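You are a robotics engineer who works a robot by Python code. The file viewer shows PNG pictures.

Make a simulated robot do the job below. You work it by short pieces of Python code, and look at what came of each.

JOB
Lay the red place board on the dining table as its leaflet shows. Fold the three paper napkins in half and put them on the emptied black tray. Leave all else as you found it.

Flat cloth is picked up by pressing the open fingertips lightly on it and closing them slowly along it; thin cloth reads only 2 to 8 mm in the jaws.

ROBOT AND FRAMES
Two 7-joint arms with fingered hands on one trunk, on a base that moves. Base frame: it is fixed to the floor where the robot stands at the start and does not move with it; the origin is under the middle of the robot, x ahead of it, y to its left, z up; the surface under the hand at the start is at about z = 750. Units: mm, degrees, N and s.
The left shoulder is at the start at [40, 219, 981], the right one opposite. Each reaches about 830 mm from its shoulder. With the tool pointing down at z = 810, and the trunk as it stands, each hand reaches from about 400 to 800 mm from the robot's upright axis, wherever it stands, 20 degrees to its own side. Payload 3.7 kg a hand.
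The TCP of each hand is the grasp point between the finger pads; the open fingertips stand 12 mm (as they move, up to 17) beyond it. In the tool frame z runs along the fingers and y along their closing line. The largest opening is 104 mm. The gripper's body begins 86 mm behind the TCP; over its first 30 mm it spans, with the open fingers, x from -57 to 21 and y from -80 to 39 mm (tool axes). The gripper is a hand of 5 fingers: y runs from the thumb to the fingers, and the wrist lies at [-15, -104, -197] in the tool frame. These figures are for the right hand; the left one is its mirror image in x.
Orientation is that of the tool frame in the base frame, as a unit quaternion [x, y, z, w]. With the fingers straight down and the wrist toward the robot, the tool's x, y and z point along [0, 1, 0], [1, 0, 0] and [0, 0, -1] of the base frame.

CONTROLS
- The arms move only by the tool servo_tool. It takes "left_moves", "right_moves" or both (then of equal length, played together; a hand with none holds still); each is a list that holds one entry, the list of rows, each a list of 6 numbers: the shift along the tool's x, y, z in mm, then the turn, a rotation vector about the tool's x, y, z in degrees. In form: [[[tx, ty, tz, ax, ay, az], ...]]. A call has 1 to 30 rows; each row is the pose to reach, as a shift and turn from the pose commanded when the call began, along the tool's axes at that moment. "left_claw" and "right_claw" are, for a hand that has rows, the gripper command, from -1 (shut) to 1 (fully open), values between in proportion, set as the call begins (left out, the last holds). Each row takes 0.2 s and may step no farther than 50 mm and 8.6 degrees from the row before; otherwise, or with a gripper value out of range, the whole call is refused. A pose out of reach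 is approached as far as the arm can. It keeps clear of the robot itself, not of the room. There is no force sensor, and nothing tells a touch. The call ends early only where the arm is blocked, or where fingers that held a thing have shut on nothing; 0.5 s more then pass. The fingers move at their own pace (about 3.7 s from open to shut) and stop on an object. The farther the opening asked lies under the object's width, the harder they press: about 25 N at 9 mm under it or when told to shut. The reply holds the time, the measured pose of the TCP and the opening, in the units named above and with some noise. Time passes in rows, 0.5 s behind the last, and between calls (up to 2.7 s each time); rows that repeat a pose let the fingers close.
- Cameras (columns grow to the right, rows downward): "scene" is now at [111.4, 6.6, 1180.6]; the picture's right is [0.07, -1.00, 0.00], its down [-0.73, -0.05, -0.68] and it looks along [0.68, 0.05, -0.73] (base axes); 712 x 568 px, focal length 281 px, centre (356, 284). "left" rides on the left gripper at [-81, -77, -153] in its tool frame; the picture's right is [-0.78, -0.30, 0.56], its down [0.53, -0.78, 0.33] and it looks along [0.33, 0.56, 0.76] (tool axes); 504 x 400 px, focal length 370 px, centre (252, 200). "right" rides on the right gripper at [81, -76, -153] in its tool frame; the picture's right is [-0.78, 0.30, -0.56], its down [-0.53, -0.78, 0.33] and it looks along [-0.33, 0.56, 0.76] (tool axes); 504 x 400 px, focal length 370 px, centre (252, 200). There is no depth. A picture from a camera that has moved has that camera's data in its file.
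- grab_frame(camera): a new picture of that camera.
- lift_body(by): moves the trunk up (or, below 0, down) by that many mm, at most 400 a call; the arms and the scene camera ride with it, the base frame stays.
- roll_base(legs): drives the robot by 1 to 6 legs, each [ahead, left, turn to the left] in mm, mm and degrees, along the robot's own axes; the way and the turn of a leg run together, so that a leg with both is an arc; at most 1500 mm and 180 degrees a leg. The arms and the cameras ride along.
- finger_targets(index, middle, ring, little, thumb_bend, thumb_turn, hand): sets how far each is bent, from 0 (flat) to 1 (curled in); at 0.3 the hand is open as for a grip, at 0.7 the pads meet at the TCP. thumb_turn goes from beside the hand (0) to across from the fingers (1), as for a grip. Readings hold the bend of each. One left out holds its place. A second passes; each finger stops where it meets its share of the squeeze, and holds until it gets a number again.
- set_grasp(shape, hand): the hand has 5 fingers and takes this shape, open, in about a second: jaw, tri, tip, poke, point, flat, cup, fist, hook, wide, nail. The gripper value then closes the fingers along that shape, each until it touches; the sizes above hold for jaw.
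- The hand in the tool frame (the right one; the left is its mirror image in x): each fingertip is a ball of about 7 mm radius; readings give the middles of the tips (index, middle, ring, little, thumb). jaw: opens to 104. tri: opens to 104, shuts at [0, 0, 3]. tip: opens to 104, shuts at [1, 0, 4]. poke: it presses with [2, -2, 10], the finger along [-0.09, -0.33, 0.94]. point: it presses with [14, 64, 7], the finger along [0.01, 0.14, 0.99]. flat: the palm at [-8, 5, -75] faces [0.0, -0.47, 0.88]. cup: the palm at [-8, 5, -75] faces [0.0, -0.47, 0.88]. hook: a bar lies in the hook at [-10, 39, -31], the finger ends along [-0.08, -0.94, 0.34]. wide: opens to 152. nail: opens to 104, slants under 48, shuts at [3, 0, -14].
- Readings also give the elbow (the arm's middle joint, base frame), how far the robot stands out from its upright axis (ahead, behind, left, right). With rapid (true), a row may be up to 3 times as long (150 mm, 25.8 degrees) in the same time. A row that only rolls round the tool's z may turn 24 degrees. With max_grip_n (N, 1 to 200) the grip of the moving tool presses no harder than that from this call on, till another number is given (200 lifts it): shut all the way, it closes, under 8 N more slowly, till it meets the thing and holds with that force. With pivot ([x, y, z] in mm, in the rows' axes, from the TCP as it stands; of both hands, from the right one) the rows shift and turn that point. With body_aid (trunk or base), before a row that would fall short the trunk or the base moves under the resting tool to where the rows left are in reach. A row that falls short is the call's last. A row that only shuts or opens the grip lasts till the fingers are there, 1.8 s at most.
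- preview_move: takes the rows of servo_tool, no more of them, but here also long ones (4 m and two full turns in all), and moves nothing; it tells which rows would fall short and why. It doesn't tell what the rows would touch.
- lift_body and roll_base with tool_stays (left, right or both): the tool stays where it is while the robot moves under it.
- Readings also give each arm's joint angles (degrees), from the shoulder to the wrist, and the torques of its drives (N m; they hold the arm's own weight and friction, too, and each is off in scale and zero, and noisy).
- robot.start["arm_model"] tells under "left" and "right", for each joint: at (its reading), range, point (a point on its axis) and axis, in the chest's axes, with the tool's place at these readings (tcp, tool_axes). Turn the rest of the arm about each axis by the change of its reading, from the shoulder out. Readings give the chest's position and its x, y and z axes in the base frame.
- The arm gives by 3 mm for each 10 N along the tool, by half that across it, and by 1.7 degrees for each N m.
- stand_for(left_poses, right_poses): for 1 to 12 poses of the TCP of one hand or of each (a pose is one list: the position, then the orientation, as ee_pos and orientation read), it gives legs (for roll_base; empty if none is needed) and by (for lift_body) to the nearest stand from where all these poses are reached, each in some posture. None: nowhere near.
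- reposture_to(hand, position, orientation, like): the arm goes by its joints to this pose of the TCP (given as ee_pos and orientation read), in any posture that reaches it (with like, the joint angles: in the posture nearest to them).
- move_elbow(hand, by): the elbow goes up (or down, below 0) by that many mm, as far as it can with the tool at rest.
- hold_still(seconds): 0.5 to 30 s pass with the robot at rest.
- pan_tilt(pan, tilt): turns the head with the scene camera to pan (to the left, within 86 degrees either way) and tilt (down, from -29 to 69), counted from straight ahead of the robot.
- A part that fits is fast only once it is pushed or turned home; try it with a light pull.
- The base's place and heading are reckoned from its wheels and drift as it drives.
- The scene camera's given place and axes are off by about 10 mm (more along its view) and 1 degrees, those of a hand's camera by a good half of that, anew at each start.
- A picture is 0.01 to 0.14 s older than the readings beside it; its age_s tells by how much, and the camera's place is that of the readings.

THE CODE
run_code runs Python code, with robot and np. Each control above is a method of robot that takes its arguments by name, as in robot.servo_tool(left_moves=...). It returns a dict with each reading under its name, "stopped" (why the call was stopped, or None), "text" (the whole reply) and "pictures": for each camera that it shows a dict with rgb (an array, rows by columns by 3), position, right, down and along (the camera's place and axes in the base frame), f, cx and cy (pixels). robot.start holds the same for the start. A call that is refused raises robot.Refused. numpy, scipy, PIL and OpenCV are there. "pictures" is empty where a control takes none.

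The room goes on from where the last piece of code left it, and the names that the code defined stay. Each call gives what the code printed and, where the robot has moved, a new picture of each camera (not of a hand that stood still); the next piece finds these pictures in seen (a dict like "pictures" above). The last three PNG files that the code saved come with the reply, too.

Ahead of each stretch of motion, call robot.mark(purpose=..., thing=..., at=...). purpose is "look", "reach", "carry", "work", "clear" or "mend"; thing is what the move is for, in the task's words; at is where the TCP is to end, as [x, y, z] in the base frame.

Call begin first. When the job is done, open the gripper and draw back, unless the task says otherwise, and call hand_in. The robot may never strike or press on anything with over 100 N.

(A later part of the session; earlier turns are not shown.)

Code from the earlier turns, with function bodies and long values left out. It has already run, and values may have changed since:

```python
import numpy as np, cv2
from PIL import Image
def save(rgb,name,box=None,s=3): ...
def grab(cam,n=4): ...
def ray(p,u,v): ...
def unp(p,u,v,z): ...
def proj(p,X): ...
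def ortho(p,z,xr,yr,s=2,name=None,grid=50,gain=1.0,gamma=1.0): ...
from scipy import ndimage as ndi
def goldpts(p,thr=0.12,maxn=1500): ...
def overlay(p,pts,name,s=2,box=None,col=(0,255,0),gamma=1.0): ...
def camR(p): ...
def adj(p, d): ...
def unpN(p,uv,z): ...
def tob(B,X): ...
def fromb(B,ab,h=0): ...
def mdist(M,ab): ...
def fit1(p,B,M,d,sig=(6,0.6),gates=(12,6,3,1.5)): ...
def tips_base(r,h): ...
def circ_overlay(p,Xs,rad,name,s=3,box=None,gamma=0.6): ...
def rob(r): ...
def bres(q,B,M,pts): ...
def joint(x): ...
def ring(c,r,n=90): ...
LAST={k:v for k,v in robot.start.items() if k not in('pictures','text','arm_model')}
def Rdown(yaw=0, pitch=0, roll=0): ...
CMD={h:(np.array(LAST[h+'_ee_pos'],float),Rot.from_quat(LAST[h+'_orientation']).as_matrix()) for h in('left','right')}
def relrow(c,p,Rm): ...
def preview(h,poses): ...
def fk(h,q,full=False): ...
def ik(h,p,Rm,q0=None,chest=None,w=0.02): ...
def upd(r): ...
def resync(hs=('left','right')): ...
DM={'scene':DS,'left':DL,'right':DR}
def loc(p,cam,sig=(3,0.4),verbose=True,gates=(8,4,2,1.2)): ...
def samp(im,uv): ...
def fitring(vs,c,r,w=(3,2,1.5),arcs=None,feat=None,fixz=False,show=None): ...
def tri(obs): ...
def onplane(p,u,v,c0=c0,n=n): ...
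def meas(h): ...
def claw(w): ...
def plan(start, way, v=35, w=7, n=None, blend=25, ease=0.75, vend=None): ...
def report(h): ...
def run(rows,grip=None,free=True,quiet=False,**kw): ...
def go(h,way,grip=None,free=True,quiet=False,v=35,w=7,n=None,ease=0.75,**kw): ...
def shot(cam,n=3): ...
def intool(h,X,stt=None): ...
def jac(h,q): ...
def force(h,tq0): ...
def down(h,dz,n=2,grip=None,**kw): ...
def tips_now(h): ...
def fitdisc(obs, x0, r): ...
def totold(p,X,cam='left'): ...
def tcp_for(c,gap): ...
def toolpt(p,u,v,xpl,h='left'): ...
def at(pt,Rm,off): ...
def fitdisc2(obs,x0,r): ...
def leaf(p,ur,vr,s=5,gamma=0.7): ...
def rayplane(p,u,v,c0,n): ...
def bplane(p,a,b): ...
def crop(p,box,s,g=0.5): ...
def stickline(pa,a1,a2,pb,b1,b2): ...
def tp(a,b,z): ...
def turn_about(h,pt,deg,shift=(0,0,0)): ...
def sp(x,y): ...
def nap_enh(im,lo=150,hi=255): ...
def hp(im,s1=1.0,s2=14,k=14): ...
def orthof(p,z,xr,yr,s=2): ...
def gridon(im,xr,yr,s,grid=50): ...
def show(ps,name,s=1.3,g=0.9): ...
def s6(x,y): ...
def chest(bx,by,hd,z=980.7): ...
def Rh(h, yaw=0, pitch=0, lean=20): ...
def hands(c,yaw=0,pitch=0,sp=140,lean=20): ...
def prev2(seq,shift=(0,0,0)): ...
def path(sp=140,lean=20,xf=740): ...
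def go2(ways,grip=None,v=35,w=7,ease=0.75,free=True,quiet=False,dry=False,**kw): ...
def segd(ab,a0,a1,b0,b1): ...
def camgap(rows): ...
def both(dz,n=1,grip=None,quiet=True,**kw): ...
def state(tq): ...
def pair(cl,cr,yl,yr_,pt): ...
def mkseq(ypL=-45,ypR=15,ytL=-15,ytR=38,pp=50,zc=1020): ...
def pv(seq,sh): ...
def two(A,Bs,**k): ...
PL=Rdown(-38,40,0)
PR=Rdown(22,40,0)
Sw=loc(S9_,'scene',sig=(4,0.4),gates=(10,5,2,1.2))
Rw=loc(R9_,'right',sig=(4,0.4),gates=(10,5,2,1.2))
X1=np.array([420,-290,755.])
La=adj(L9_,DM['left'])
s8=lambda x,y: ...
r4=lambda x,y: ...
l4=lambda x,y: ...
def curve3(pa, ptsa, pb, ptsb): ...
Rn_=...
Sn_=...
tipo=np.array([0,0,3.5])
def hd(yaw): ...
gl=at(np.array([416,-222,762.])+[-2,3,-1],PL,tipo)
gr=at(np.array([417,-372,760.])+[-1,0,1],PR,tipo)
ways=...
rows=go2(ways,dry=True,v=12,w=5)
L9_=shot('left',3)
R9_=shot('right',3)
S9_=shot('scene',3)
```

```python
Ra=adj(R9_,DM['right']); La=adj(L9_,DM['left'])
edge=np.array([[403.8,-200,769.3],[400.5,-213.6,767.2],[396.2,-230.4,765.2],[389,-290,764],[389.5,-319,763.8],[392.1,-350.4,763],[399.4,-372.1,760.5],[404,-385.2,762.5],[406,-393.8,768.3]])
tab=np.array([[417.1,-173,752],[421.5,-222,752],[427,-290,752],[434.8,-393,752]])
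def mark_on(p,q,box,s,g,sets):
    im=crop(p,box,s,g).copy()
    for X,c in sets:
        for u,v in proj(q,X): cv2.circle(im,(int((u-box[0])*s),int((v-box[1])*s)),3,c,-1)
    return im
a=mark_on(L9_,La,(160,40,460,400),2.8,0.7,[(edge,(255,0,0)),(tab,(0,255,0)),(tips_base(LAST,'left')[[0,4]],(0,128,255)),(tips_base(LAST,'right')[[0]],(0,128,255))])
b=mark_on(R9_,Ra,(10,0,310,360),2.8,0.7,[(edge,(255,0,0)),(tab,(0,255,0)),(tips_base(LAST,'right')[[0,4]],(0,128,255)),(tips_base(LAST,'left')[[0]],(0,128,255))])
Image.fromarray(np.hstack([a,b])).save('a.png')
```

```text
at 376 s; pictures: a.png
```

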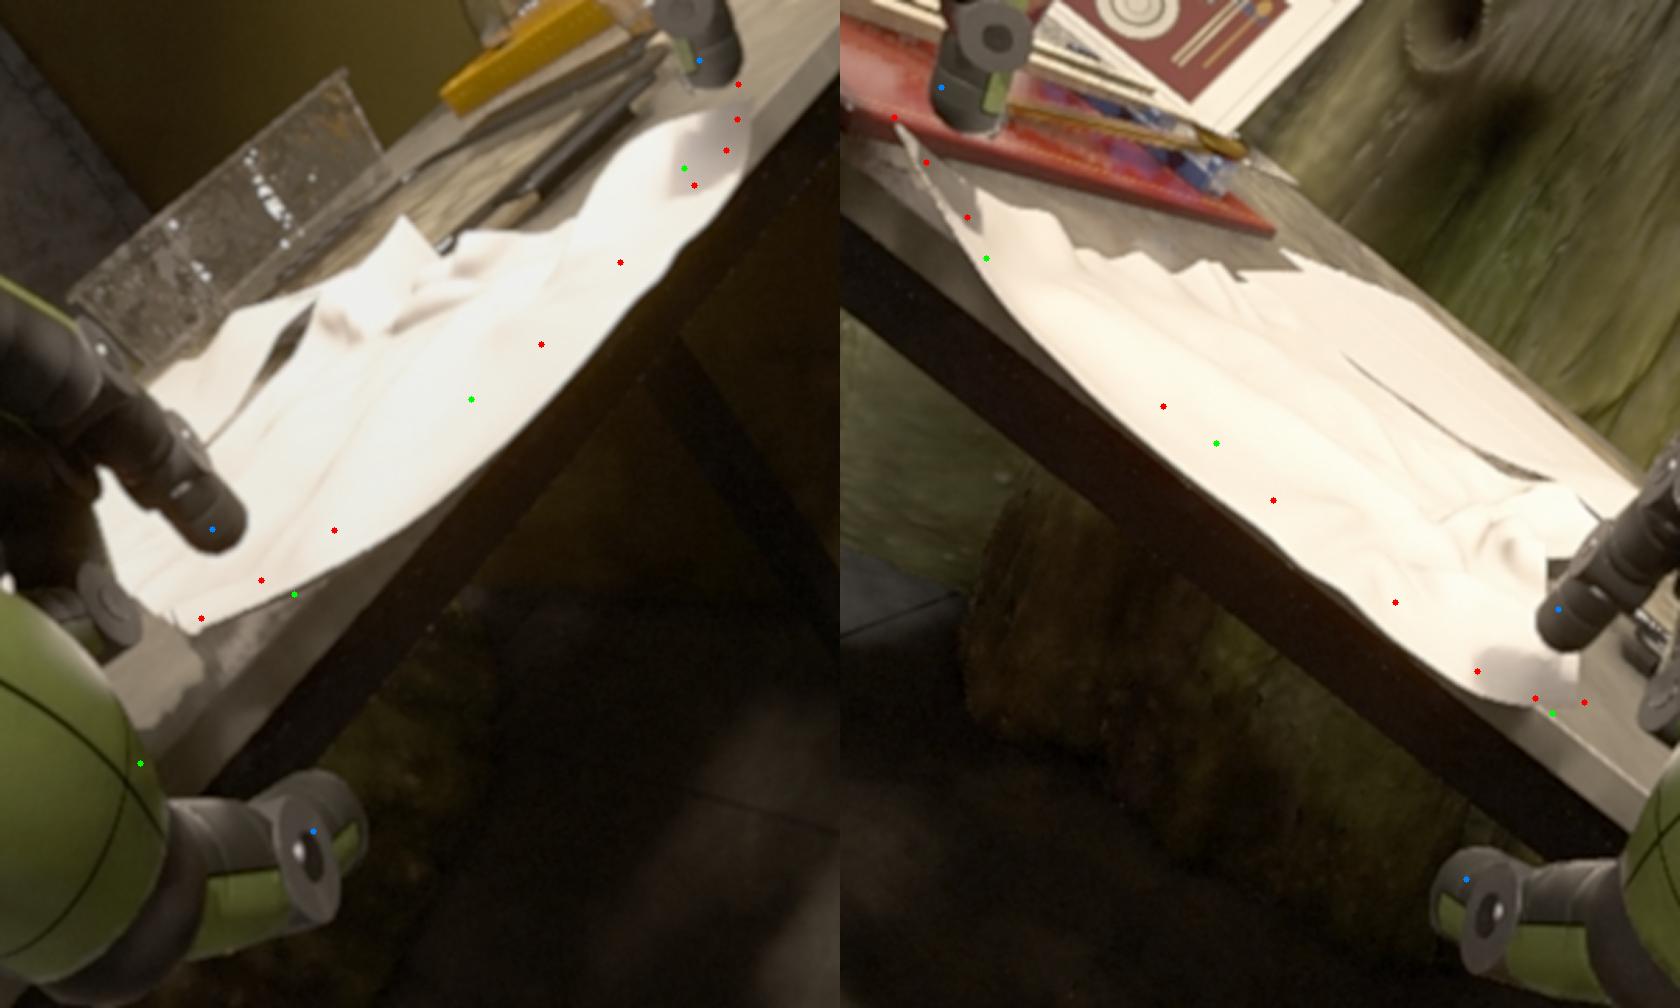

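```python
gl=at(np.array([413,-219.5,759.]),PL,tipo); gr=at(np.array([416,-373,758.5]),PR,tipo)
robot.mark(purpose='reach',thing='paper napkin (near corners)',at=[float(x) for x in gr])
go2({'left':[(gl-22*hd(-30),PL,10),(gl,PL,8)],'right':[(gr-22*hd(18),PR,10),(gr,PR,8)]},free=False)
for h in ['left','right']: print(LAST[h+'_width'],tips_base(LAST,h)[[0,4]].round(1))
L9_=shot('left',3); R9_=shot('right',3)
Image.fromarray(np.hstack([crop(L9_,(130,130,380,400),3.2,0.7),crop(R9_,(130,130,380,400),3.2,0.7)])).save('a.png')
```

```text
left pos [ 412.  -218.6  761.9] err [ 0.8 -0.5  0.2] [ 0.  -0.   0.3] w 45.2 bend [0.53, 0.93, 0.95, 0.96, 0.52, 1.0]
   q [84.7, 6.4, -113.8, 119.6, -8.0, -76.0, 106.0] tq [14.5, 0.23, 5.64, 0.93, -1.23, -0.32, 0.19]
right pos [ 414.1 -374.6  761.3] err [ 0.2 -0.8  0.1] [-0.1  0.1 -0.2] w 41.0 bend [0.53, 0.93, 0.95, 0.96, 0.55, 1.0]
   q [124.6, 114.6, -146.4, 131.3, 26.9, -6.1, 37.1] tq [1.78, -6.42, 5.24, 3.09, -0.05, 0.97, -0.05]
45.2 [[ 431.6 -233.1  777.5]
 [ 395.3 -205.4  740.1]]
41.0 [[ 436.6 -365.3  776.2]
 [ 395.  -381.7  740.5]]
at 378 s; pictures: scene, right, left, a.png
```

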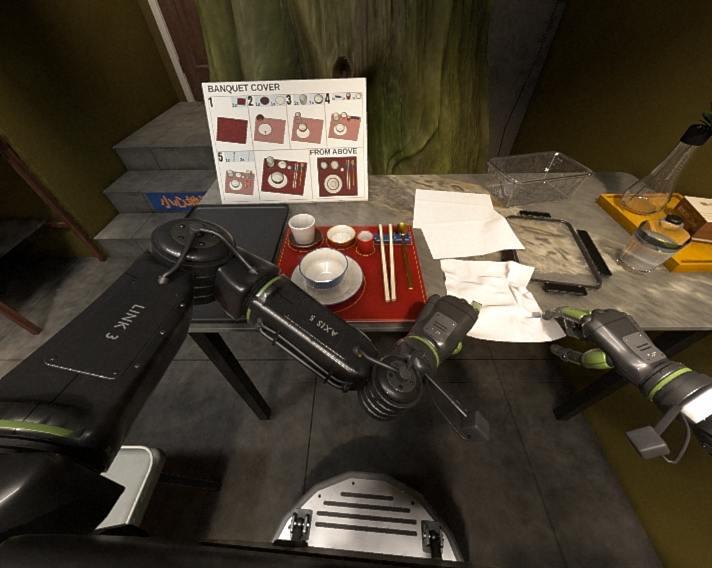

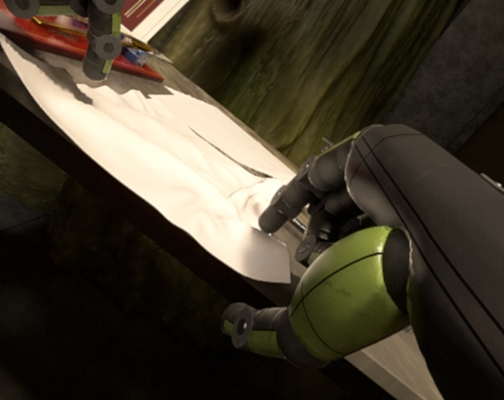

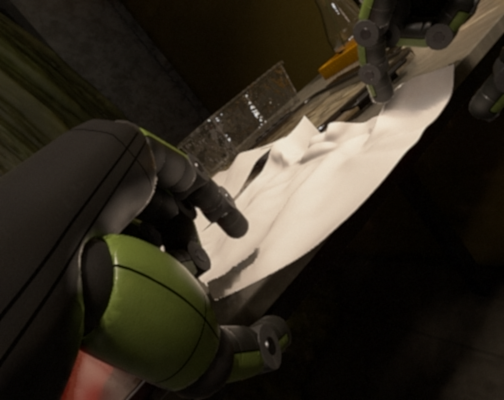

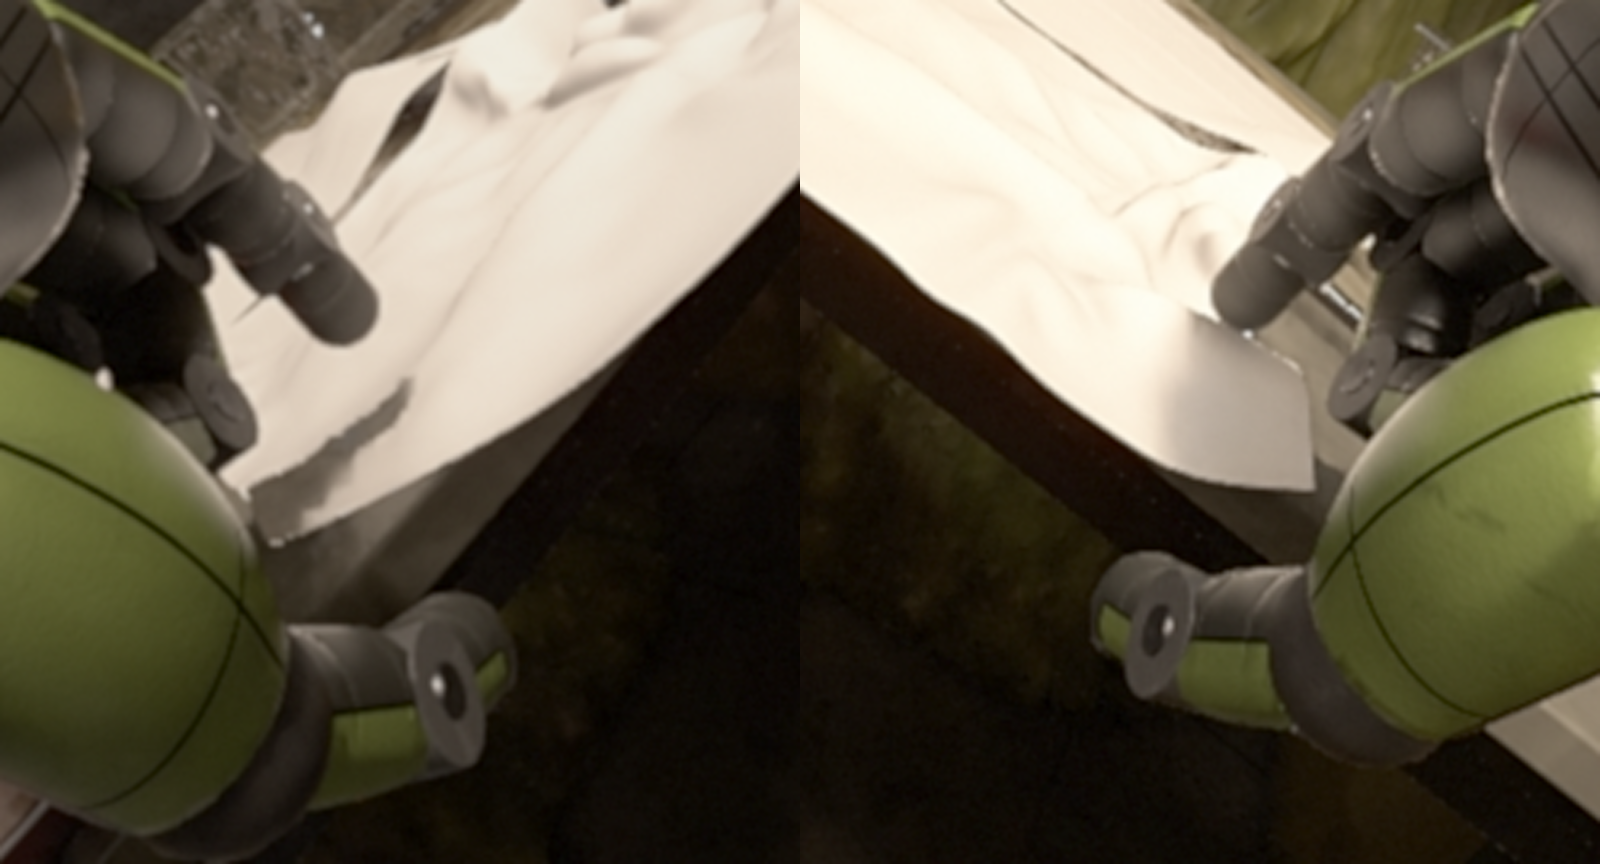

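```python
print(LAST['right_elbow'],LAST['left_elbow'])
run({h:[CMD[h]]*2 for h in ['left','right']},{'left':-1,'right':-1},free=False,max_grip_n=12)
for h in ['left','right']: print(LAST[h+'_width'],LAST[h+'_fingertips'],tips_base(LAST,h)[[0,4]].round(1))
L9_=shot('left',3); R9_=shot('right',3)
Image.fromarray(np.hstack([crop(L9_,(130,130,380,400),3.2,0.7),crop(R9_,(130,130,380,400),3.2,0.7)])).save('a.png')
```

```text
[-40.0, -571.0, 898.0] [367.0, 176.1, 944.1]
left pos [ 412.  -218.3  761.3] err [ 0.8 -0.2 -0.4] [ 0.  -0.   0.3] w 0.0 bend [0.68, 0.98, 1.0, 1.0, 0.7, 1.0]
   q [84.6, 6.4, -113.9, 119.6, -8.2, -76.0, 106.0] tq [14.23, -0.12, 6.09, 1.03, -1.15, -0.32, 0.17]
right pos [ 413.9 -374.6  761.2] err [-0.  -0.8  0. ] [-0.1  0.1 -0.2] w 0.0 bend [0.68, 1.0, 1.0, 1.0, 0.7, 1.0]
   q [124.6, 114.7, -146.4, 131.4, 27.0, -6.1, 36.9] tq [1.84, -6.84, 5.54, 2.79, -0.11, 0.92, -0.03]
0.0 [[-1.1, 4.9, 3.7], [8.6, -3.7, -54.8], [25.5, -8.2, -62.1], [35.9, -8.4, -68.7], [0.2, -7.6, 4.2]] [[ 416.2 -222.9  761.6]
 [ 409.7 -216.2  753.2]]
0.0 [[3.9, 5.6, 4.7], [-8.4, -1.9, -58.9], [-24.5, -5.6, -64.8], [-37.3, -5.4, -69.3], [0.4, -5.7, 4.3]] [[ 419.2 -368.3  761.2]
 [ 412.2 -374.8  754.2]]
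at 382 s; pictures: scene, right, left, a.png
```

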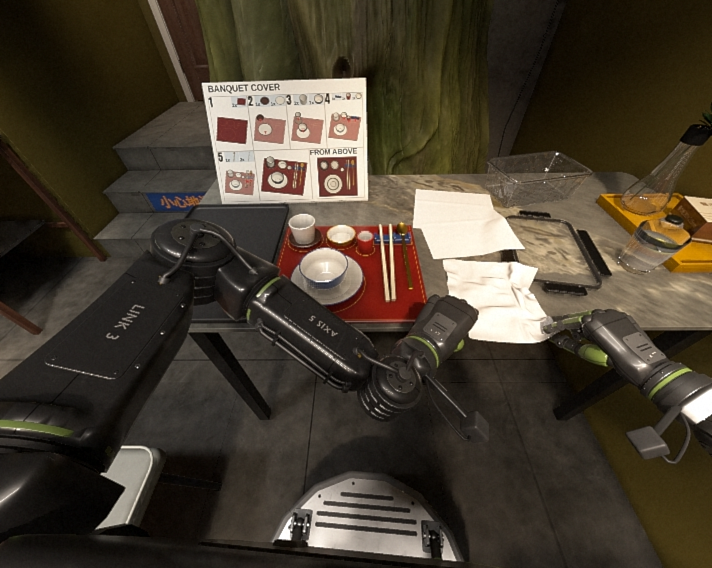

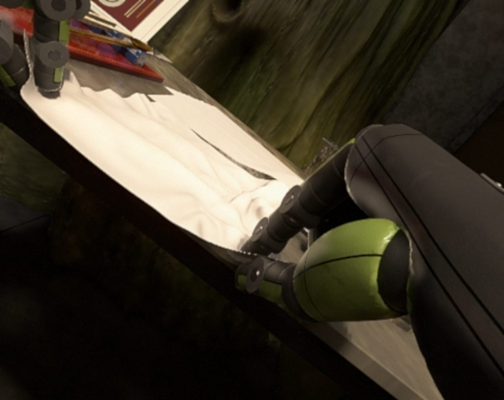

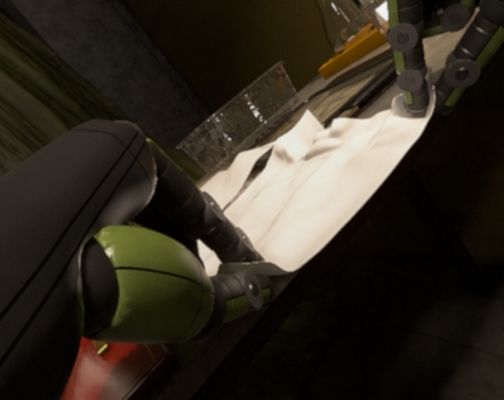

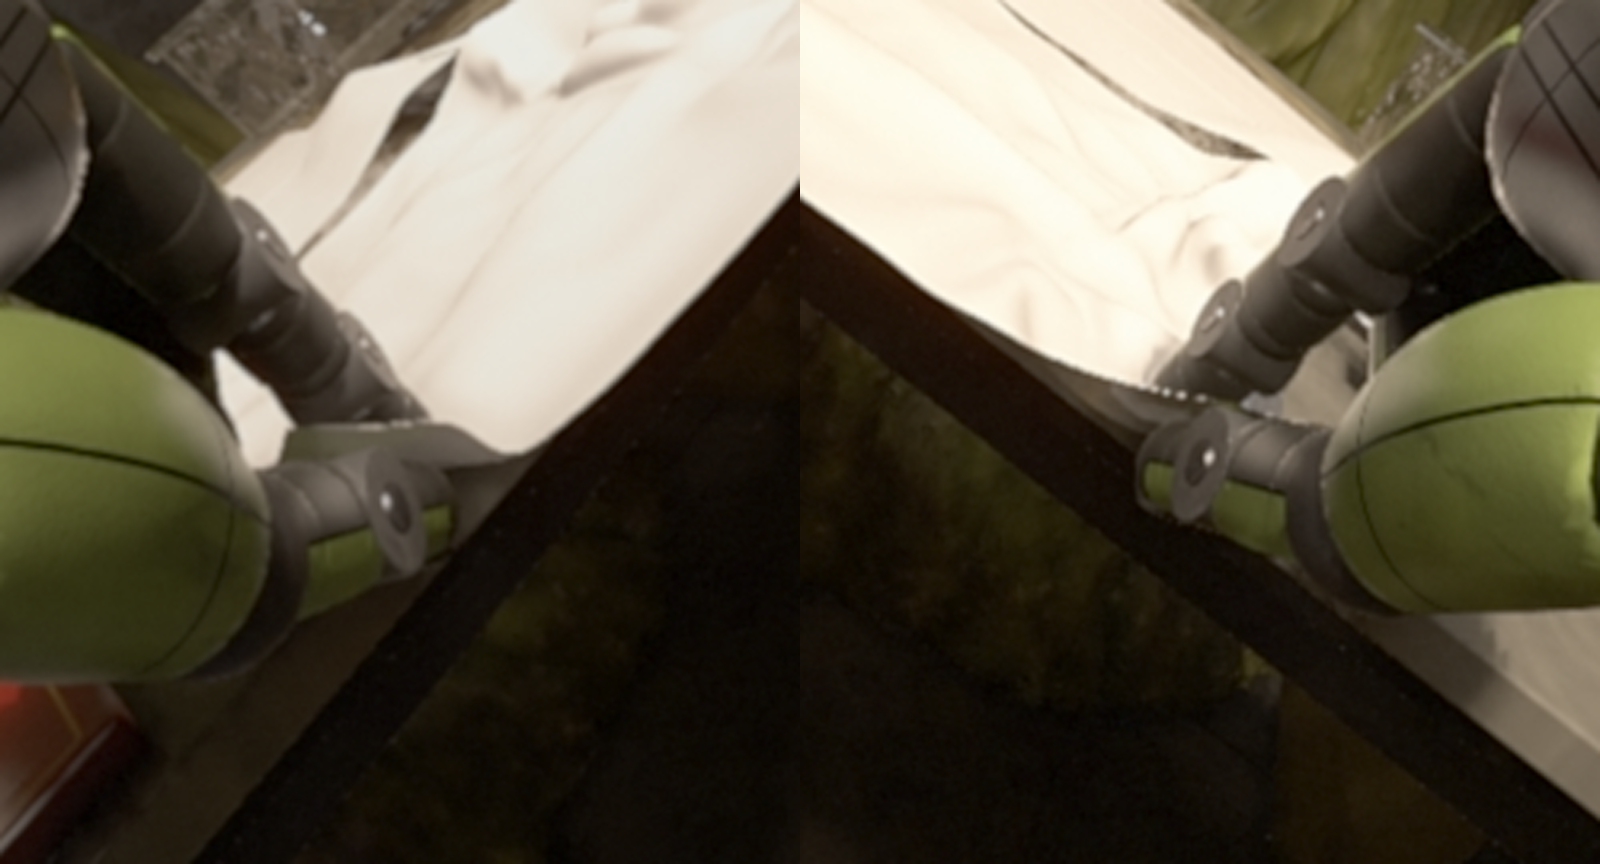

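```python
def PP(c,yaw,sp,yl,yr_,pt):
    # pinch points c +- sp/2 along the line turned by yaw; returns TCP poses
    l=np.array([-np.sin(np.radians(yaw)),np.cos(np.radians(yaw)),0]); c=np.array(c,float); Rl=Rdown(yl,pt,0); Rr=Rdown(yr_,pt,0)
    return {'left':(at(c+l*sp/2,Rl,tipo),Rl),'right':(at(c-l*sp/2,Rr,tipo),Rr)}
pL=CMD['left'][0]+PL@tipo; pR=CMD['right'][0]+PR@tipo; print(pL,pR,np.linalg.norm(pL-pR))
SP=153.
cy=(pL[1]+pR[1])/2
up=[PP((420,cy,800),1,SP,-38,22,38),PP((455,cy,900),1,SP,-36,20,32),PP((490,cy+5,1015),2,SP,-34,20,28)]
sh=np.array([90,130,0])
lay=[PP((520,-130,1015),3,SP,-30,24,28),PP(np.array([540,100,1015])-sh*0,4,SP,-26,28,28),PP(np.array([600,310,975])-sh,4,SP,-24,30,28),PP(np.array([750,320,865])-sh,4,SP,-24,30,25),PP(np.array([665,314,772])-sh,4,SP,-24,30,22)]
print(pv(up,(0,0,0))); print(pv(up+lay,(0,0,0)))
```

```text
[ 413.  -219.5  759. ] [ 416.  -373.   758.5] 153.53012733662408
['every row is in reach']
['every row is in reach']
at 382 s; pictures: scene
```

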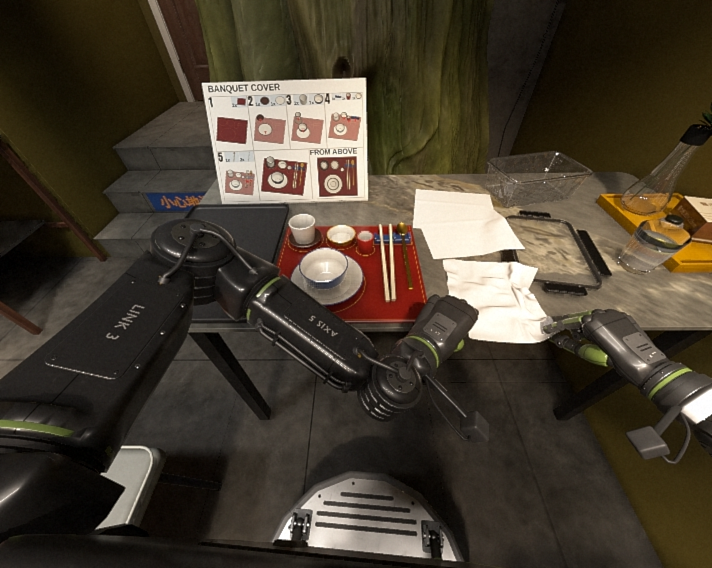

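```python
def pplan(keys,v=25,w=5,ease=0.75):
    # keys: rows of [x,y,z,yaw,sp,yl,yr,pitch(,v)]; first is the present one
    K=np.array([k[:8] for k in keys],float); vs=[k[8] if len(k)>8 else v for k in keys[1:]]
    seg=[max(np.linalg.norm(K[i+1,:3]-K[i,:3])/vs[i],np.abs(K[i+1,5:]-K[i,5:]).max()/w,0.05) for i in range(len(K)-1)]
    T=np.r_[0,np.cumsum(seg)]; dt=0.02; t=np.arange(-2*ease,T[-1]+2*ease+dt,dt); tc=np.clip(t,0,T[-1])
    P=ndi.uniform_filter1d(np.stack([np.interp(tc,T,K[:,k]) for k in range(8)],1),max(1,int(2*ease/dt)),axis=0,mode='nearest')
    N=int(np.ceil(T[-1]+2*ease-0.3)); ts=-ease+(T[-1]+2*ease)*np.arange(1,N+1)/N
    out=[np.array([np.interp(s,t,P[:,k]) for k in range(8)]) for s in ts]; out[-1]=K[-1]
    Hs=[PP(o[:3],*o[3:]) for o in out]; return {h:[H[h] for H in Hs] for h in ['left','right']}
def pgo(keys,dry=False,grip=None,**k):
    global PK
    rows=pplan([PK]+keys,**k)
    if dry:
        t=robot.preview_move(**{h+'_moves':[[relrow(CMD[h],p,Rm) for p,Rm in rows[h][:30]]] for h in rows})['text']
        print(len(rows['left']),[x[:300] for x in t.split('\n') if 'fingertips' not in x],camgap(rows)); return
    r=run(rows,grip,free=False); PK=list(keys[-1][:8]); return r
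PK=[414.5,cy,758.7,1.1,153.5,-38,22,40]
robot.mark(purpose='carry',thing='paper napkin',at=[490,-368,1015])
keys=[[418,cy,790,1,153,-38,22,39,12],[440,cy,860,1,153,-37,21,35,20]]
pgo(keys,dry=True); r=pgo(keys)
```

```text
8 ['every row is in reach'] 162.32947612097536
left pos [ 438.2 -218.8  862.8] err [ 1.1 -0.2 -0.1] [-0.1  0.3  0.1] w 0.0 bend [0.69, 1.0, 1.0, 1.0, 0.7, 1.0]
   q [99.5, 9.3, -101.1, 119.9, 18.1, -69.5, 97.7] tq [15.45, 1.39, 6.12, -1.4, -1.21, -0.02, 0.12]
right pos [ 439.6 -373.2  862.3] err [ 0.1  0.3 -0.6] [0.1 0.  0.4] w 0.0 bend [0.7, 1.0, 1.0, 1.0, 0.7, 1.0]
   q [101.9, 103.3, -103.8, 134.2, 59.2, -20.6, 28.8] tq [3.81, -2.77, 5.67, 0.11, -0.33, 1.08, -0.04]
at 384 s; pictures: scene, right, left
```

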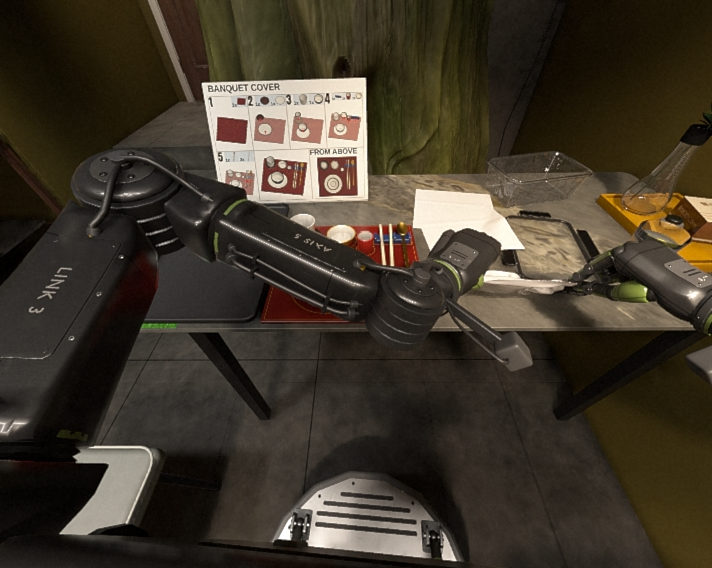

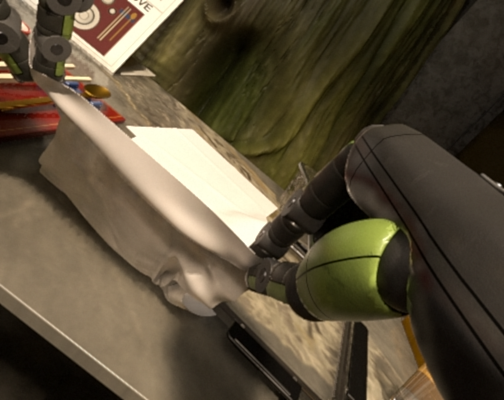

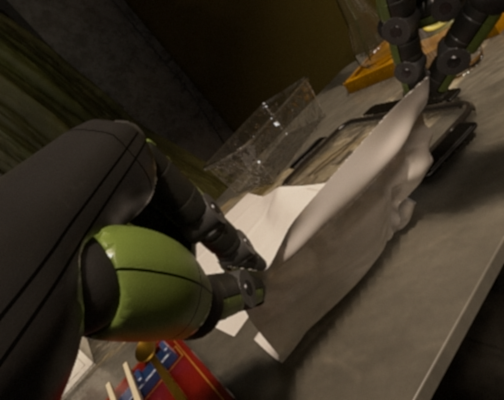

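```python
keys=[[475,cy,960,1,153,-36,20,30,25],[480,cy+25,1015,2,153,-34,21,28,25]]
pgo(keys,dry=True); r=pgo(keys)
```

```text
8 ['every row is in reach'] 141.68418354173926
left pos [ 476.9 -193.5 1017.5] err [ 0.9  0.4 -0.6] [-0.2 -0.  -0.1] w 0.0 bend [0.69, 1.0, 1.0, 1.0, 0.7, 1.0]
   q [118.1, 14.3, -88.1, 106.2, 57.6, -61.9, 75.0] tq [14.87, 2.57, 6.16, -3.51, -0.99, 0.29, 0.16]
right pos [ 481.3 -348.1 1017.7] err [ 0.2  0.2 -0.4] [-0.  -0.1  0.1] w 0.0 bend [0.68, 1.0, 1.0, 1.0, 0.7, 1.0]
   q [112.3, 81.8, -79.8, 119.8, 85.9, -55.0, 24.0] tq [6.74, -4.2, 5.73, -1.68, -0.42, 1.0, -0.07]
at 387 s; pictures: scene, right, left
```

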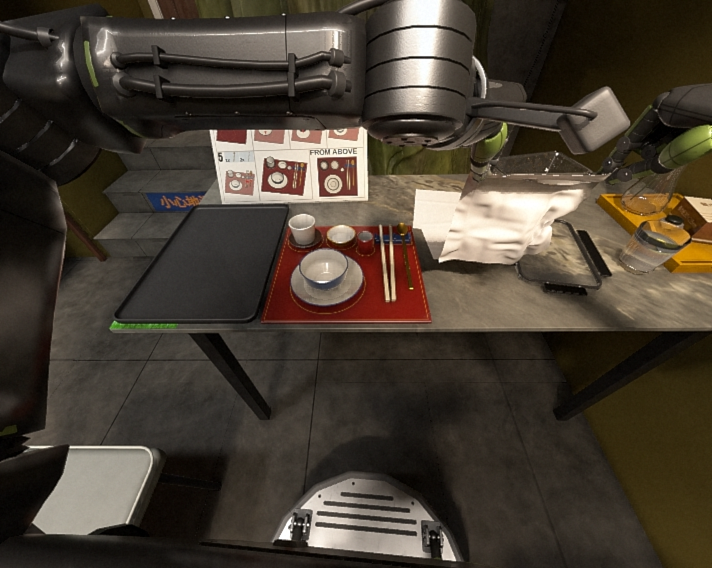

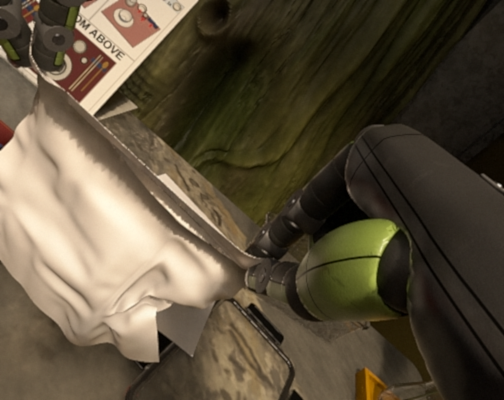

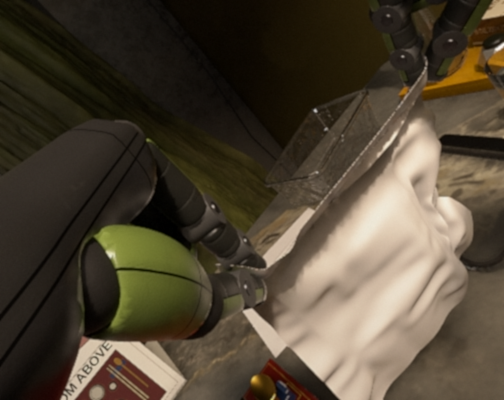

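```python
L9_=shot('left',2); R9_=shot('right',2); S9_=shot('scene',3)
Sa=adj(S9_,DM['scene']); Ra=adj(R9_,DM['right']); La=adj(L9_,DM['left'])
o,d=ray(Sa,439,261)
for x in [470,490,510]: print('bl',o+d*(x-o[0])/d[0])
Image.fromarray(crop(S9_,(420,140,640,290),6,1.6)).save('a.png')
for uv in [(515,263),(550,238),(552,222),(530,252)]:
    print(uv,tri([(Sa,*uv),(Ra,158,362)]))
```

```text
bl [ 470.         -165.03915442  869.69186352]
bl [ 490.         -171.0527639   851.80713793]
bl [ 510.         -177.06637337  833.92241235]
(515, 263) (array([ 619.22015068, -379.95180938,  742.46839326]), [array([-0.4, -0.9]), array([-0.8,  2.1])])
(550, 238) (array([ 514.62745996, -355.34805873,  883.86045654]), [array([2.1, 3.6]), array([ 2.8, -9.9])])
(552, 222) (array([ 500.89884655, -345.23991628,  914.69317863]), [array([6.6, 9.3]), array([  5.9, -28.4])])
(530, 252) (array([ 566.6849957 , -367.56022695,  814.00468777]), [array([0.6, 1.2]), array([ 0.9, -2.9])])
at 387 s; pictures: a.png
```

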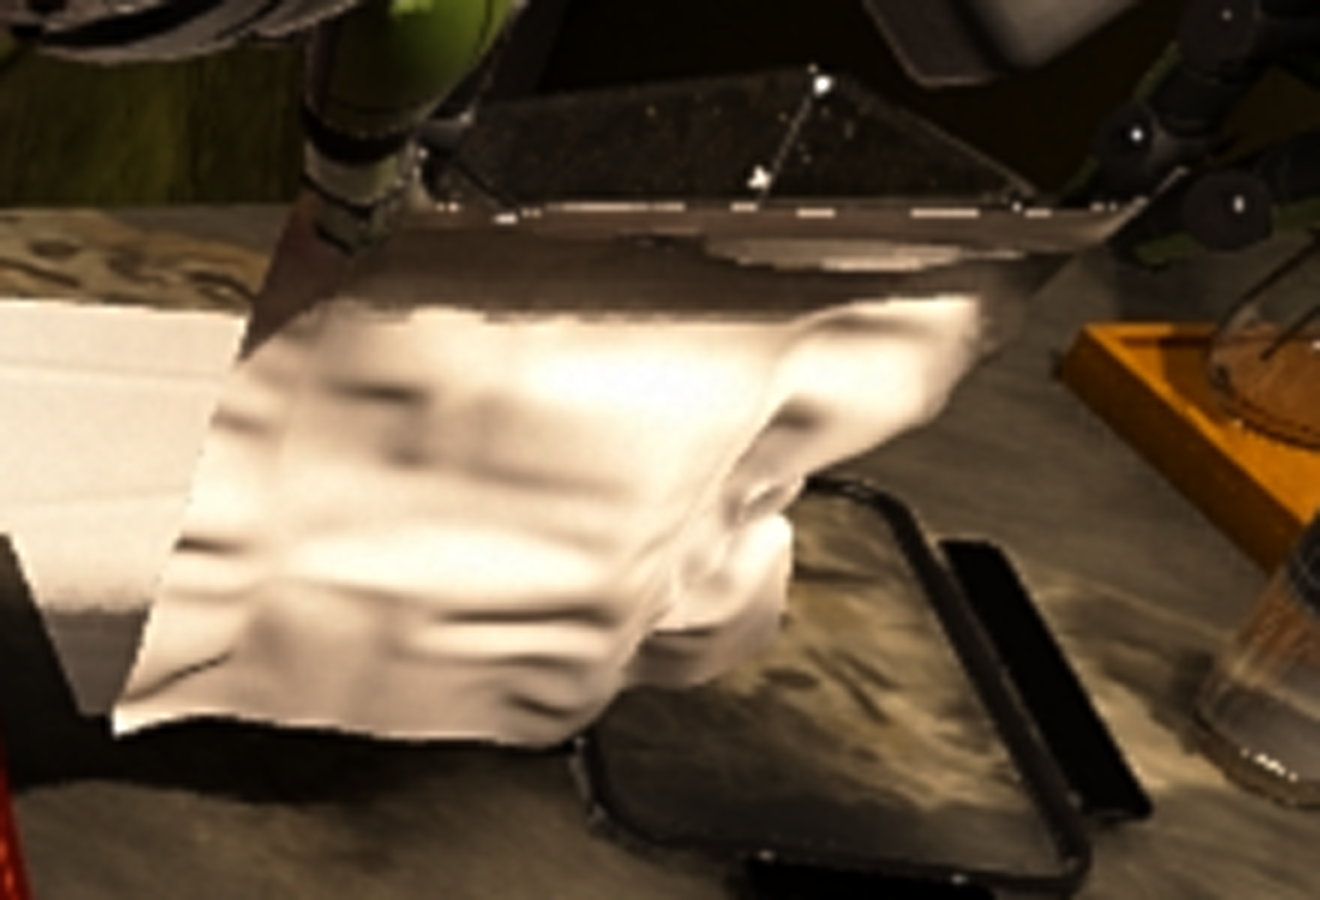

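```python
S9_=shot('scene',6); Sw=loc(S9_,'scene',sig=(4,0.4),gates=(10,5,2,1.2))
a=ortho(Sw,768,(370,830),(140,490),2,None,gamma=0.5); b=ortho(Sw,756,(370,830),(140,490),2,None,gamma=0.5)
Image.fromarray(np.hstack([a,b])).save('a.png')
```

```text
scene 287 0.36 [ 0.51 -1.81  1.39 -0.1  -0.04  0.06]
at 387 s; pictures: a.png
```

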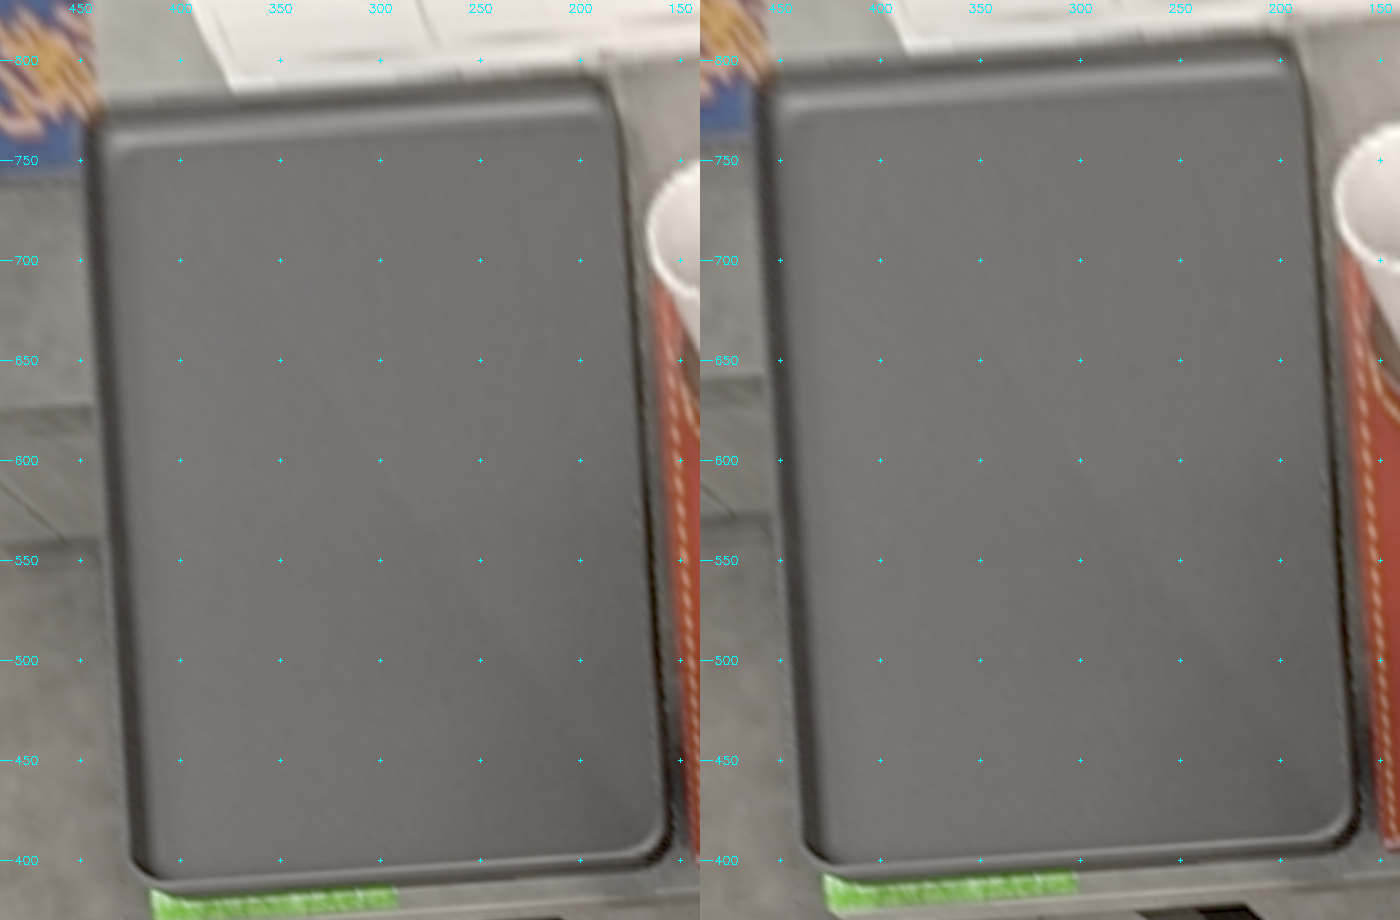

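```python
robot.mark(purpose='carry',thing='paper napkin',at=[620,230,1000])
keys=[[505,-60,1018,3,153,-30,25,28,35],[520,175,1015,3.6,153,-25,29,28,35]]
pgo(keys,dry=True); r=pgo(keys,v=35)
b0=np.array(LAST['robot x, y, heading'])
r=robot.roll_base(legs=[[90,130,0]]); upd(r); resync(); print(r['stopped'],r['robot x, y, heading'])
db=np.array(r['robot x, y, heading'])-b0
PK=[PK[0]+db[0],PK[1]+db[1],PK[2],PK[3]+db[2],PK[4],PK[5]+db[2],PK[6]+db[2],PK[7]]; print(PK)
for h in ['left','right']: print(CMD[h][0],PP(PK[:3],*PK[3:])[h][0])
```

```text
15 ['every row is in reach'] 138.4963330436768
left pos [ 514.7  252.2 1017. ] err [ 1.   0.2 -1.1] [-0.1  0.3 -0.1] w 0.0 bend [0.69, 1.0, 1.0, 1.0, 0.7, 1.0]
   q [115.7, 79.6, -86.9, 108.9, 95.7, -50.9, 9.0] tq [9.93, -5.16, 6.61, -1.97, -0.26, 1.05, 0.18]
right pos [ 523.2   98.1 1018.1] err [-0.2  0.2  0. ] [-0.2 -0.3 -0.3] w 0.0 bend [0.69, 1.0, 1.0, 1.0, 0.7, 1.0]
   q [114.3, 6.8, -86.7, 93.6, 54.5, -64.8, 71.8] tq [13.96, 1.57, 6.24, -2.49, -0.89, 0.27, -0.06]
None [97.4, 75.0, -0.3]
[np.float64(606.6), np.float64(308.8), 1015, np.float64(3.3000000000000003), 153, np.float64(-25.3), np.float64(28.7), 28]
[ 603.4  384.2 1017.1] [ 600.71080827  385.87536224 1018.09031658]
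[ 612.   230.3 1017.9] [ 609.56236493  231.63777156 1018.09031658]
at 394 s; pictures: scene, right, left
```

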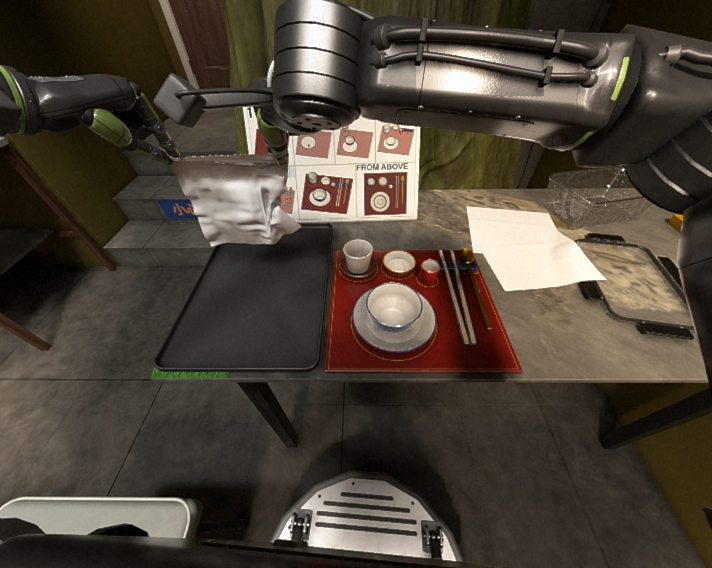

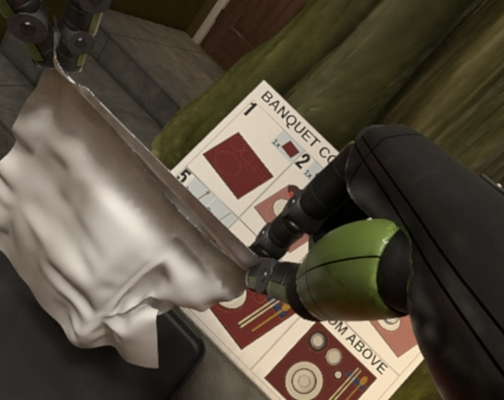

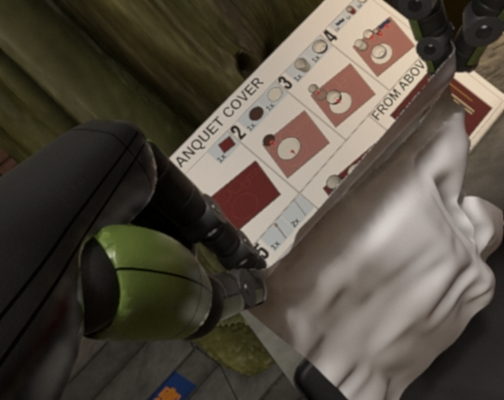

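```python
L9_=shot('left',2); R9_=shot('right',2); S9_=shot('scene',5)
Sw=loc(S9_,'scene',sig=(4,0.4),gates=(10,5,2,1.2)); print('told-world',(totold(S9_,[600,300,760.],'scene')-[600,300,760.]).round(1))
Sa=adj(S9_,DM['scene']); Ra=adj(R9_,DM['right']); La=adj(L9_,DM['left'])
Image.fromarray(crop(S9_,(150,130,330,270),7,1.0)).save('a.png')
print(tri([(Sa,301,226),(Ra,158,368)]))
o,d=ray(Sa,212,246)
for x in [600,620,640]: print('bl',o+d*(x-o[0])/d[0])
o,d=ray(Sa,270,244)
for x in [600,620,640]: print('bm',o+d*(x-o[0])/d[0])
```

```text
scene 374 0.3 [ 1.68 -1.05 -0.38 -0.12 -0.08  0.09]
told-world [ 0.3  0.9 -0.5]
(array([647.82357083, 221.14409748, 866.53502943]), [array([ 0.4, -0.4]), array([-1.6,  0.1])])
bl [600.         386.98805847 846.35623716]
bl [620.         402.6399326  829.14313415]
bl [640.         418.29180673 811.93003115]
bm [600.         271.54970056 857.1723174 ]
bm [620.         281.34773961 840.5076937 ]
bm [640.         291.14577867 823.84306999]
at 394 s; pictures: a.png
```

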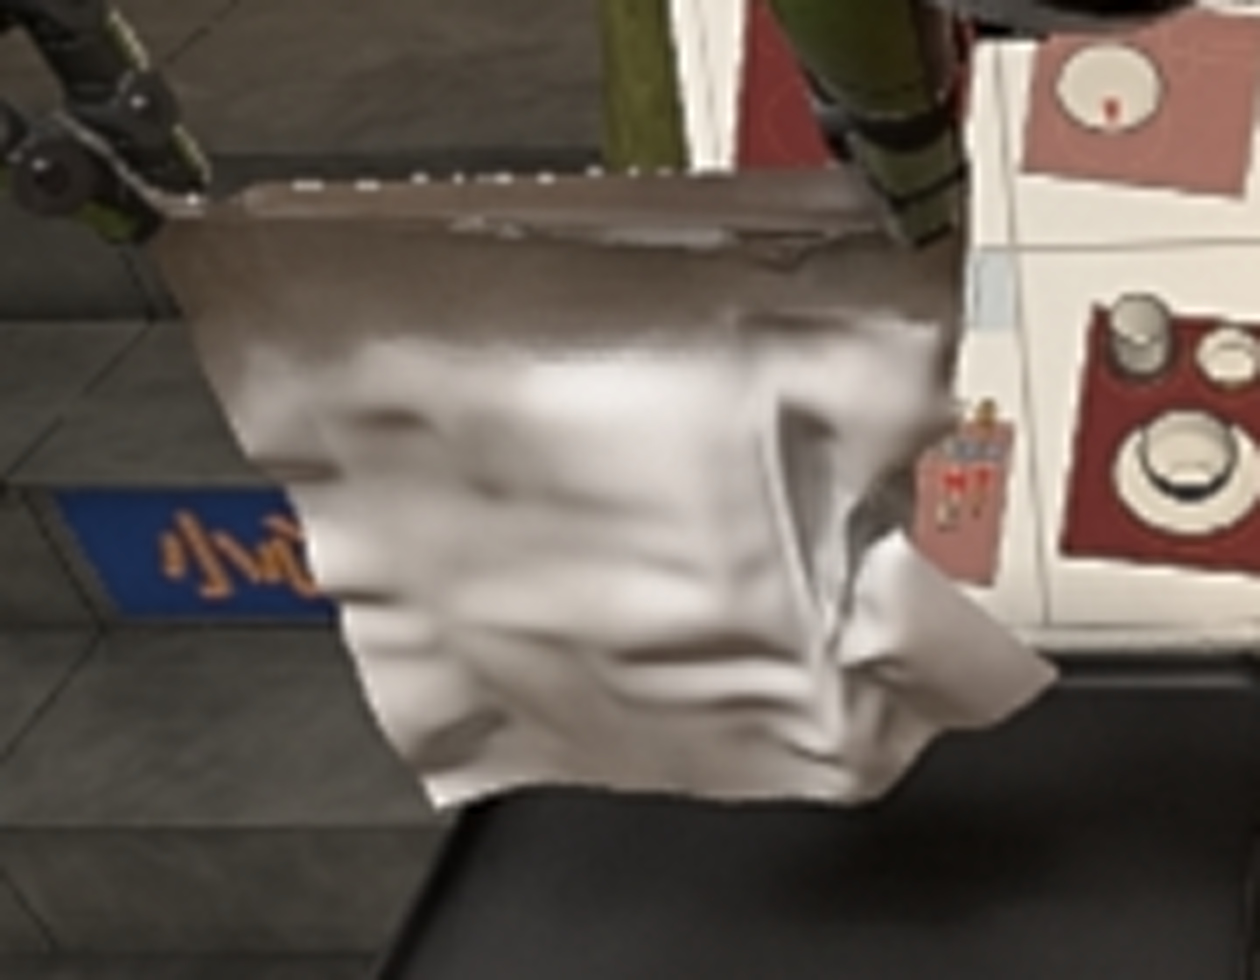

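```python
def ty(x): return 303+(x-588)*0.063
robot.mark(purpose='work',thing='paper napkin (fold in half on the tray)',at=[760,238,850])
keys=[[635,ty(635),960,3.6,153,-25,29,28,20],[655,ty(655),935,3.6,153,-25,30,28,16],[715,ty(715),910,3.6,153,-24,32,28,18],[755,ty(755),870,3.6,153,-23,33,28,16],[762,ty(762),845,3.6,153,-23,33,28,12]]
pgo(keys,dry=True)
```

```text
16 ['every row is in reach'] 138.49633304367669
at 394 s; pictures: scene
```

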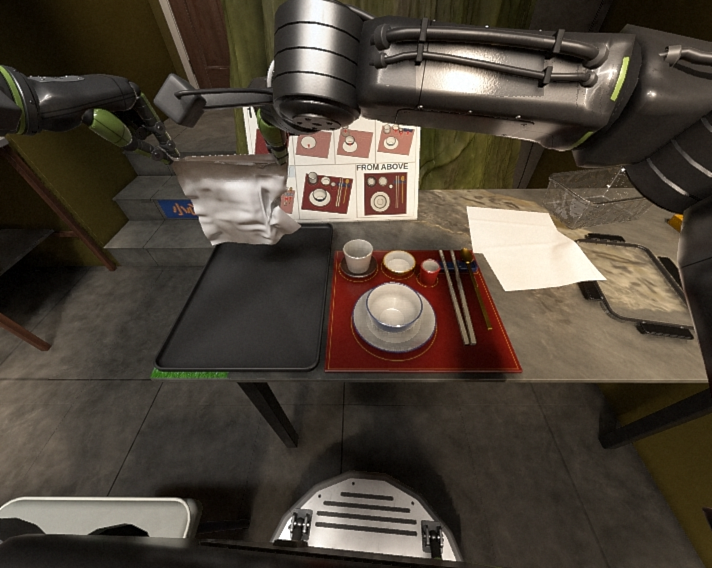

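```python
r=pgo(keys)
L9_=shot('left',2); R9_=shot('right',2); S9_=shot('scene',4)
Image.fromarray(crop(S9_,(170,160,370,300),6,1.0)).save('a.png')
```

```text
left pos [756.  390.6 848.3] err [ 0.3 -0.4  0.2] [ 0.2  0.2 -0.1] w 0.0 bend [0.69, 1.0, 1.0, 1.0, 0.7, 1.0]
   q [92.8, 61.6, -95.0, 82.7, 96.0, -22.9, -5.1] tq [15.79, 0.02, 6.58, -0.67, -0.12, 1.08, 0.23]
right pos [765.6 237.6 848.2] err [0.2 0.9 0.1] [-0.1 -0.3 -0.2] w 0.0 bend [0.69, 1.0, 1.0, 1.0, 0.7, 1.0]
   q [92.9, -0.7, -96.6, 60.8, 45.4, -33.9, 57.7] tq [16.92, -0.63, 5.73, -1.21, -0.6, 0.58, -0.01]
at 398 s; pictures: scene, right, left, a.png
```

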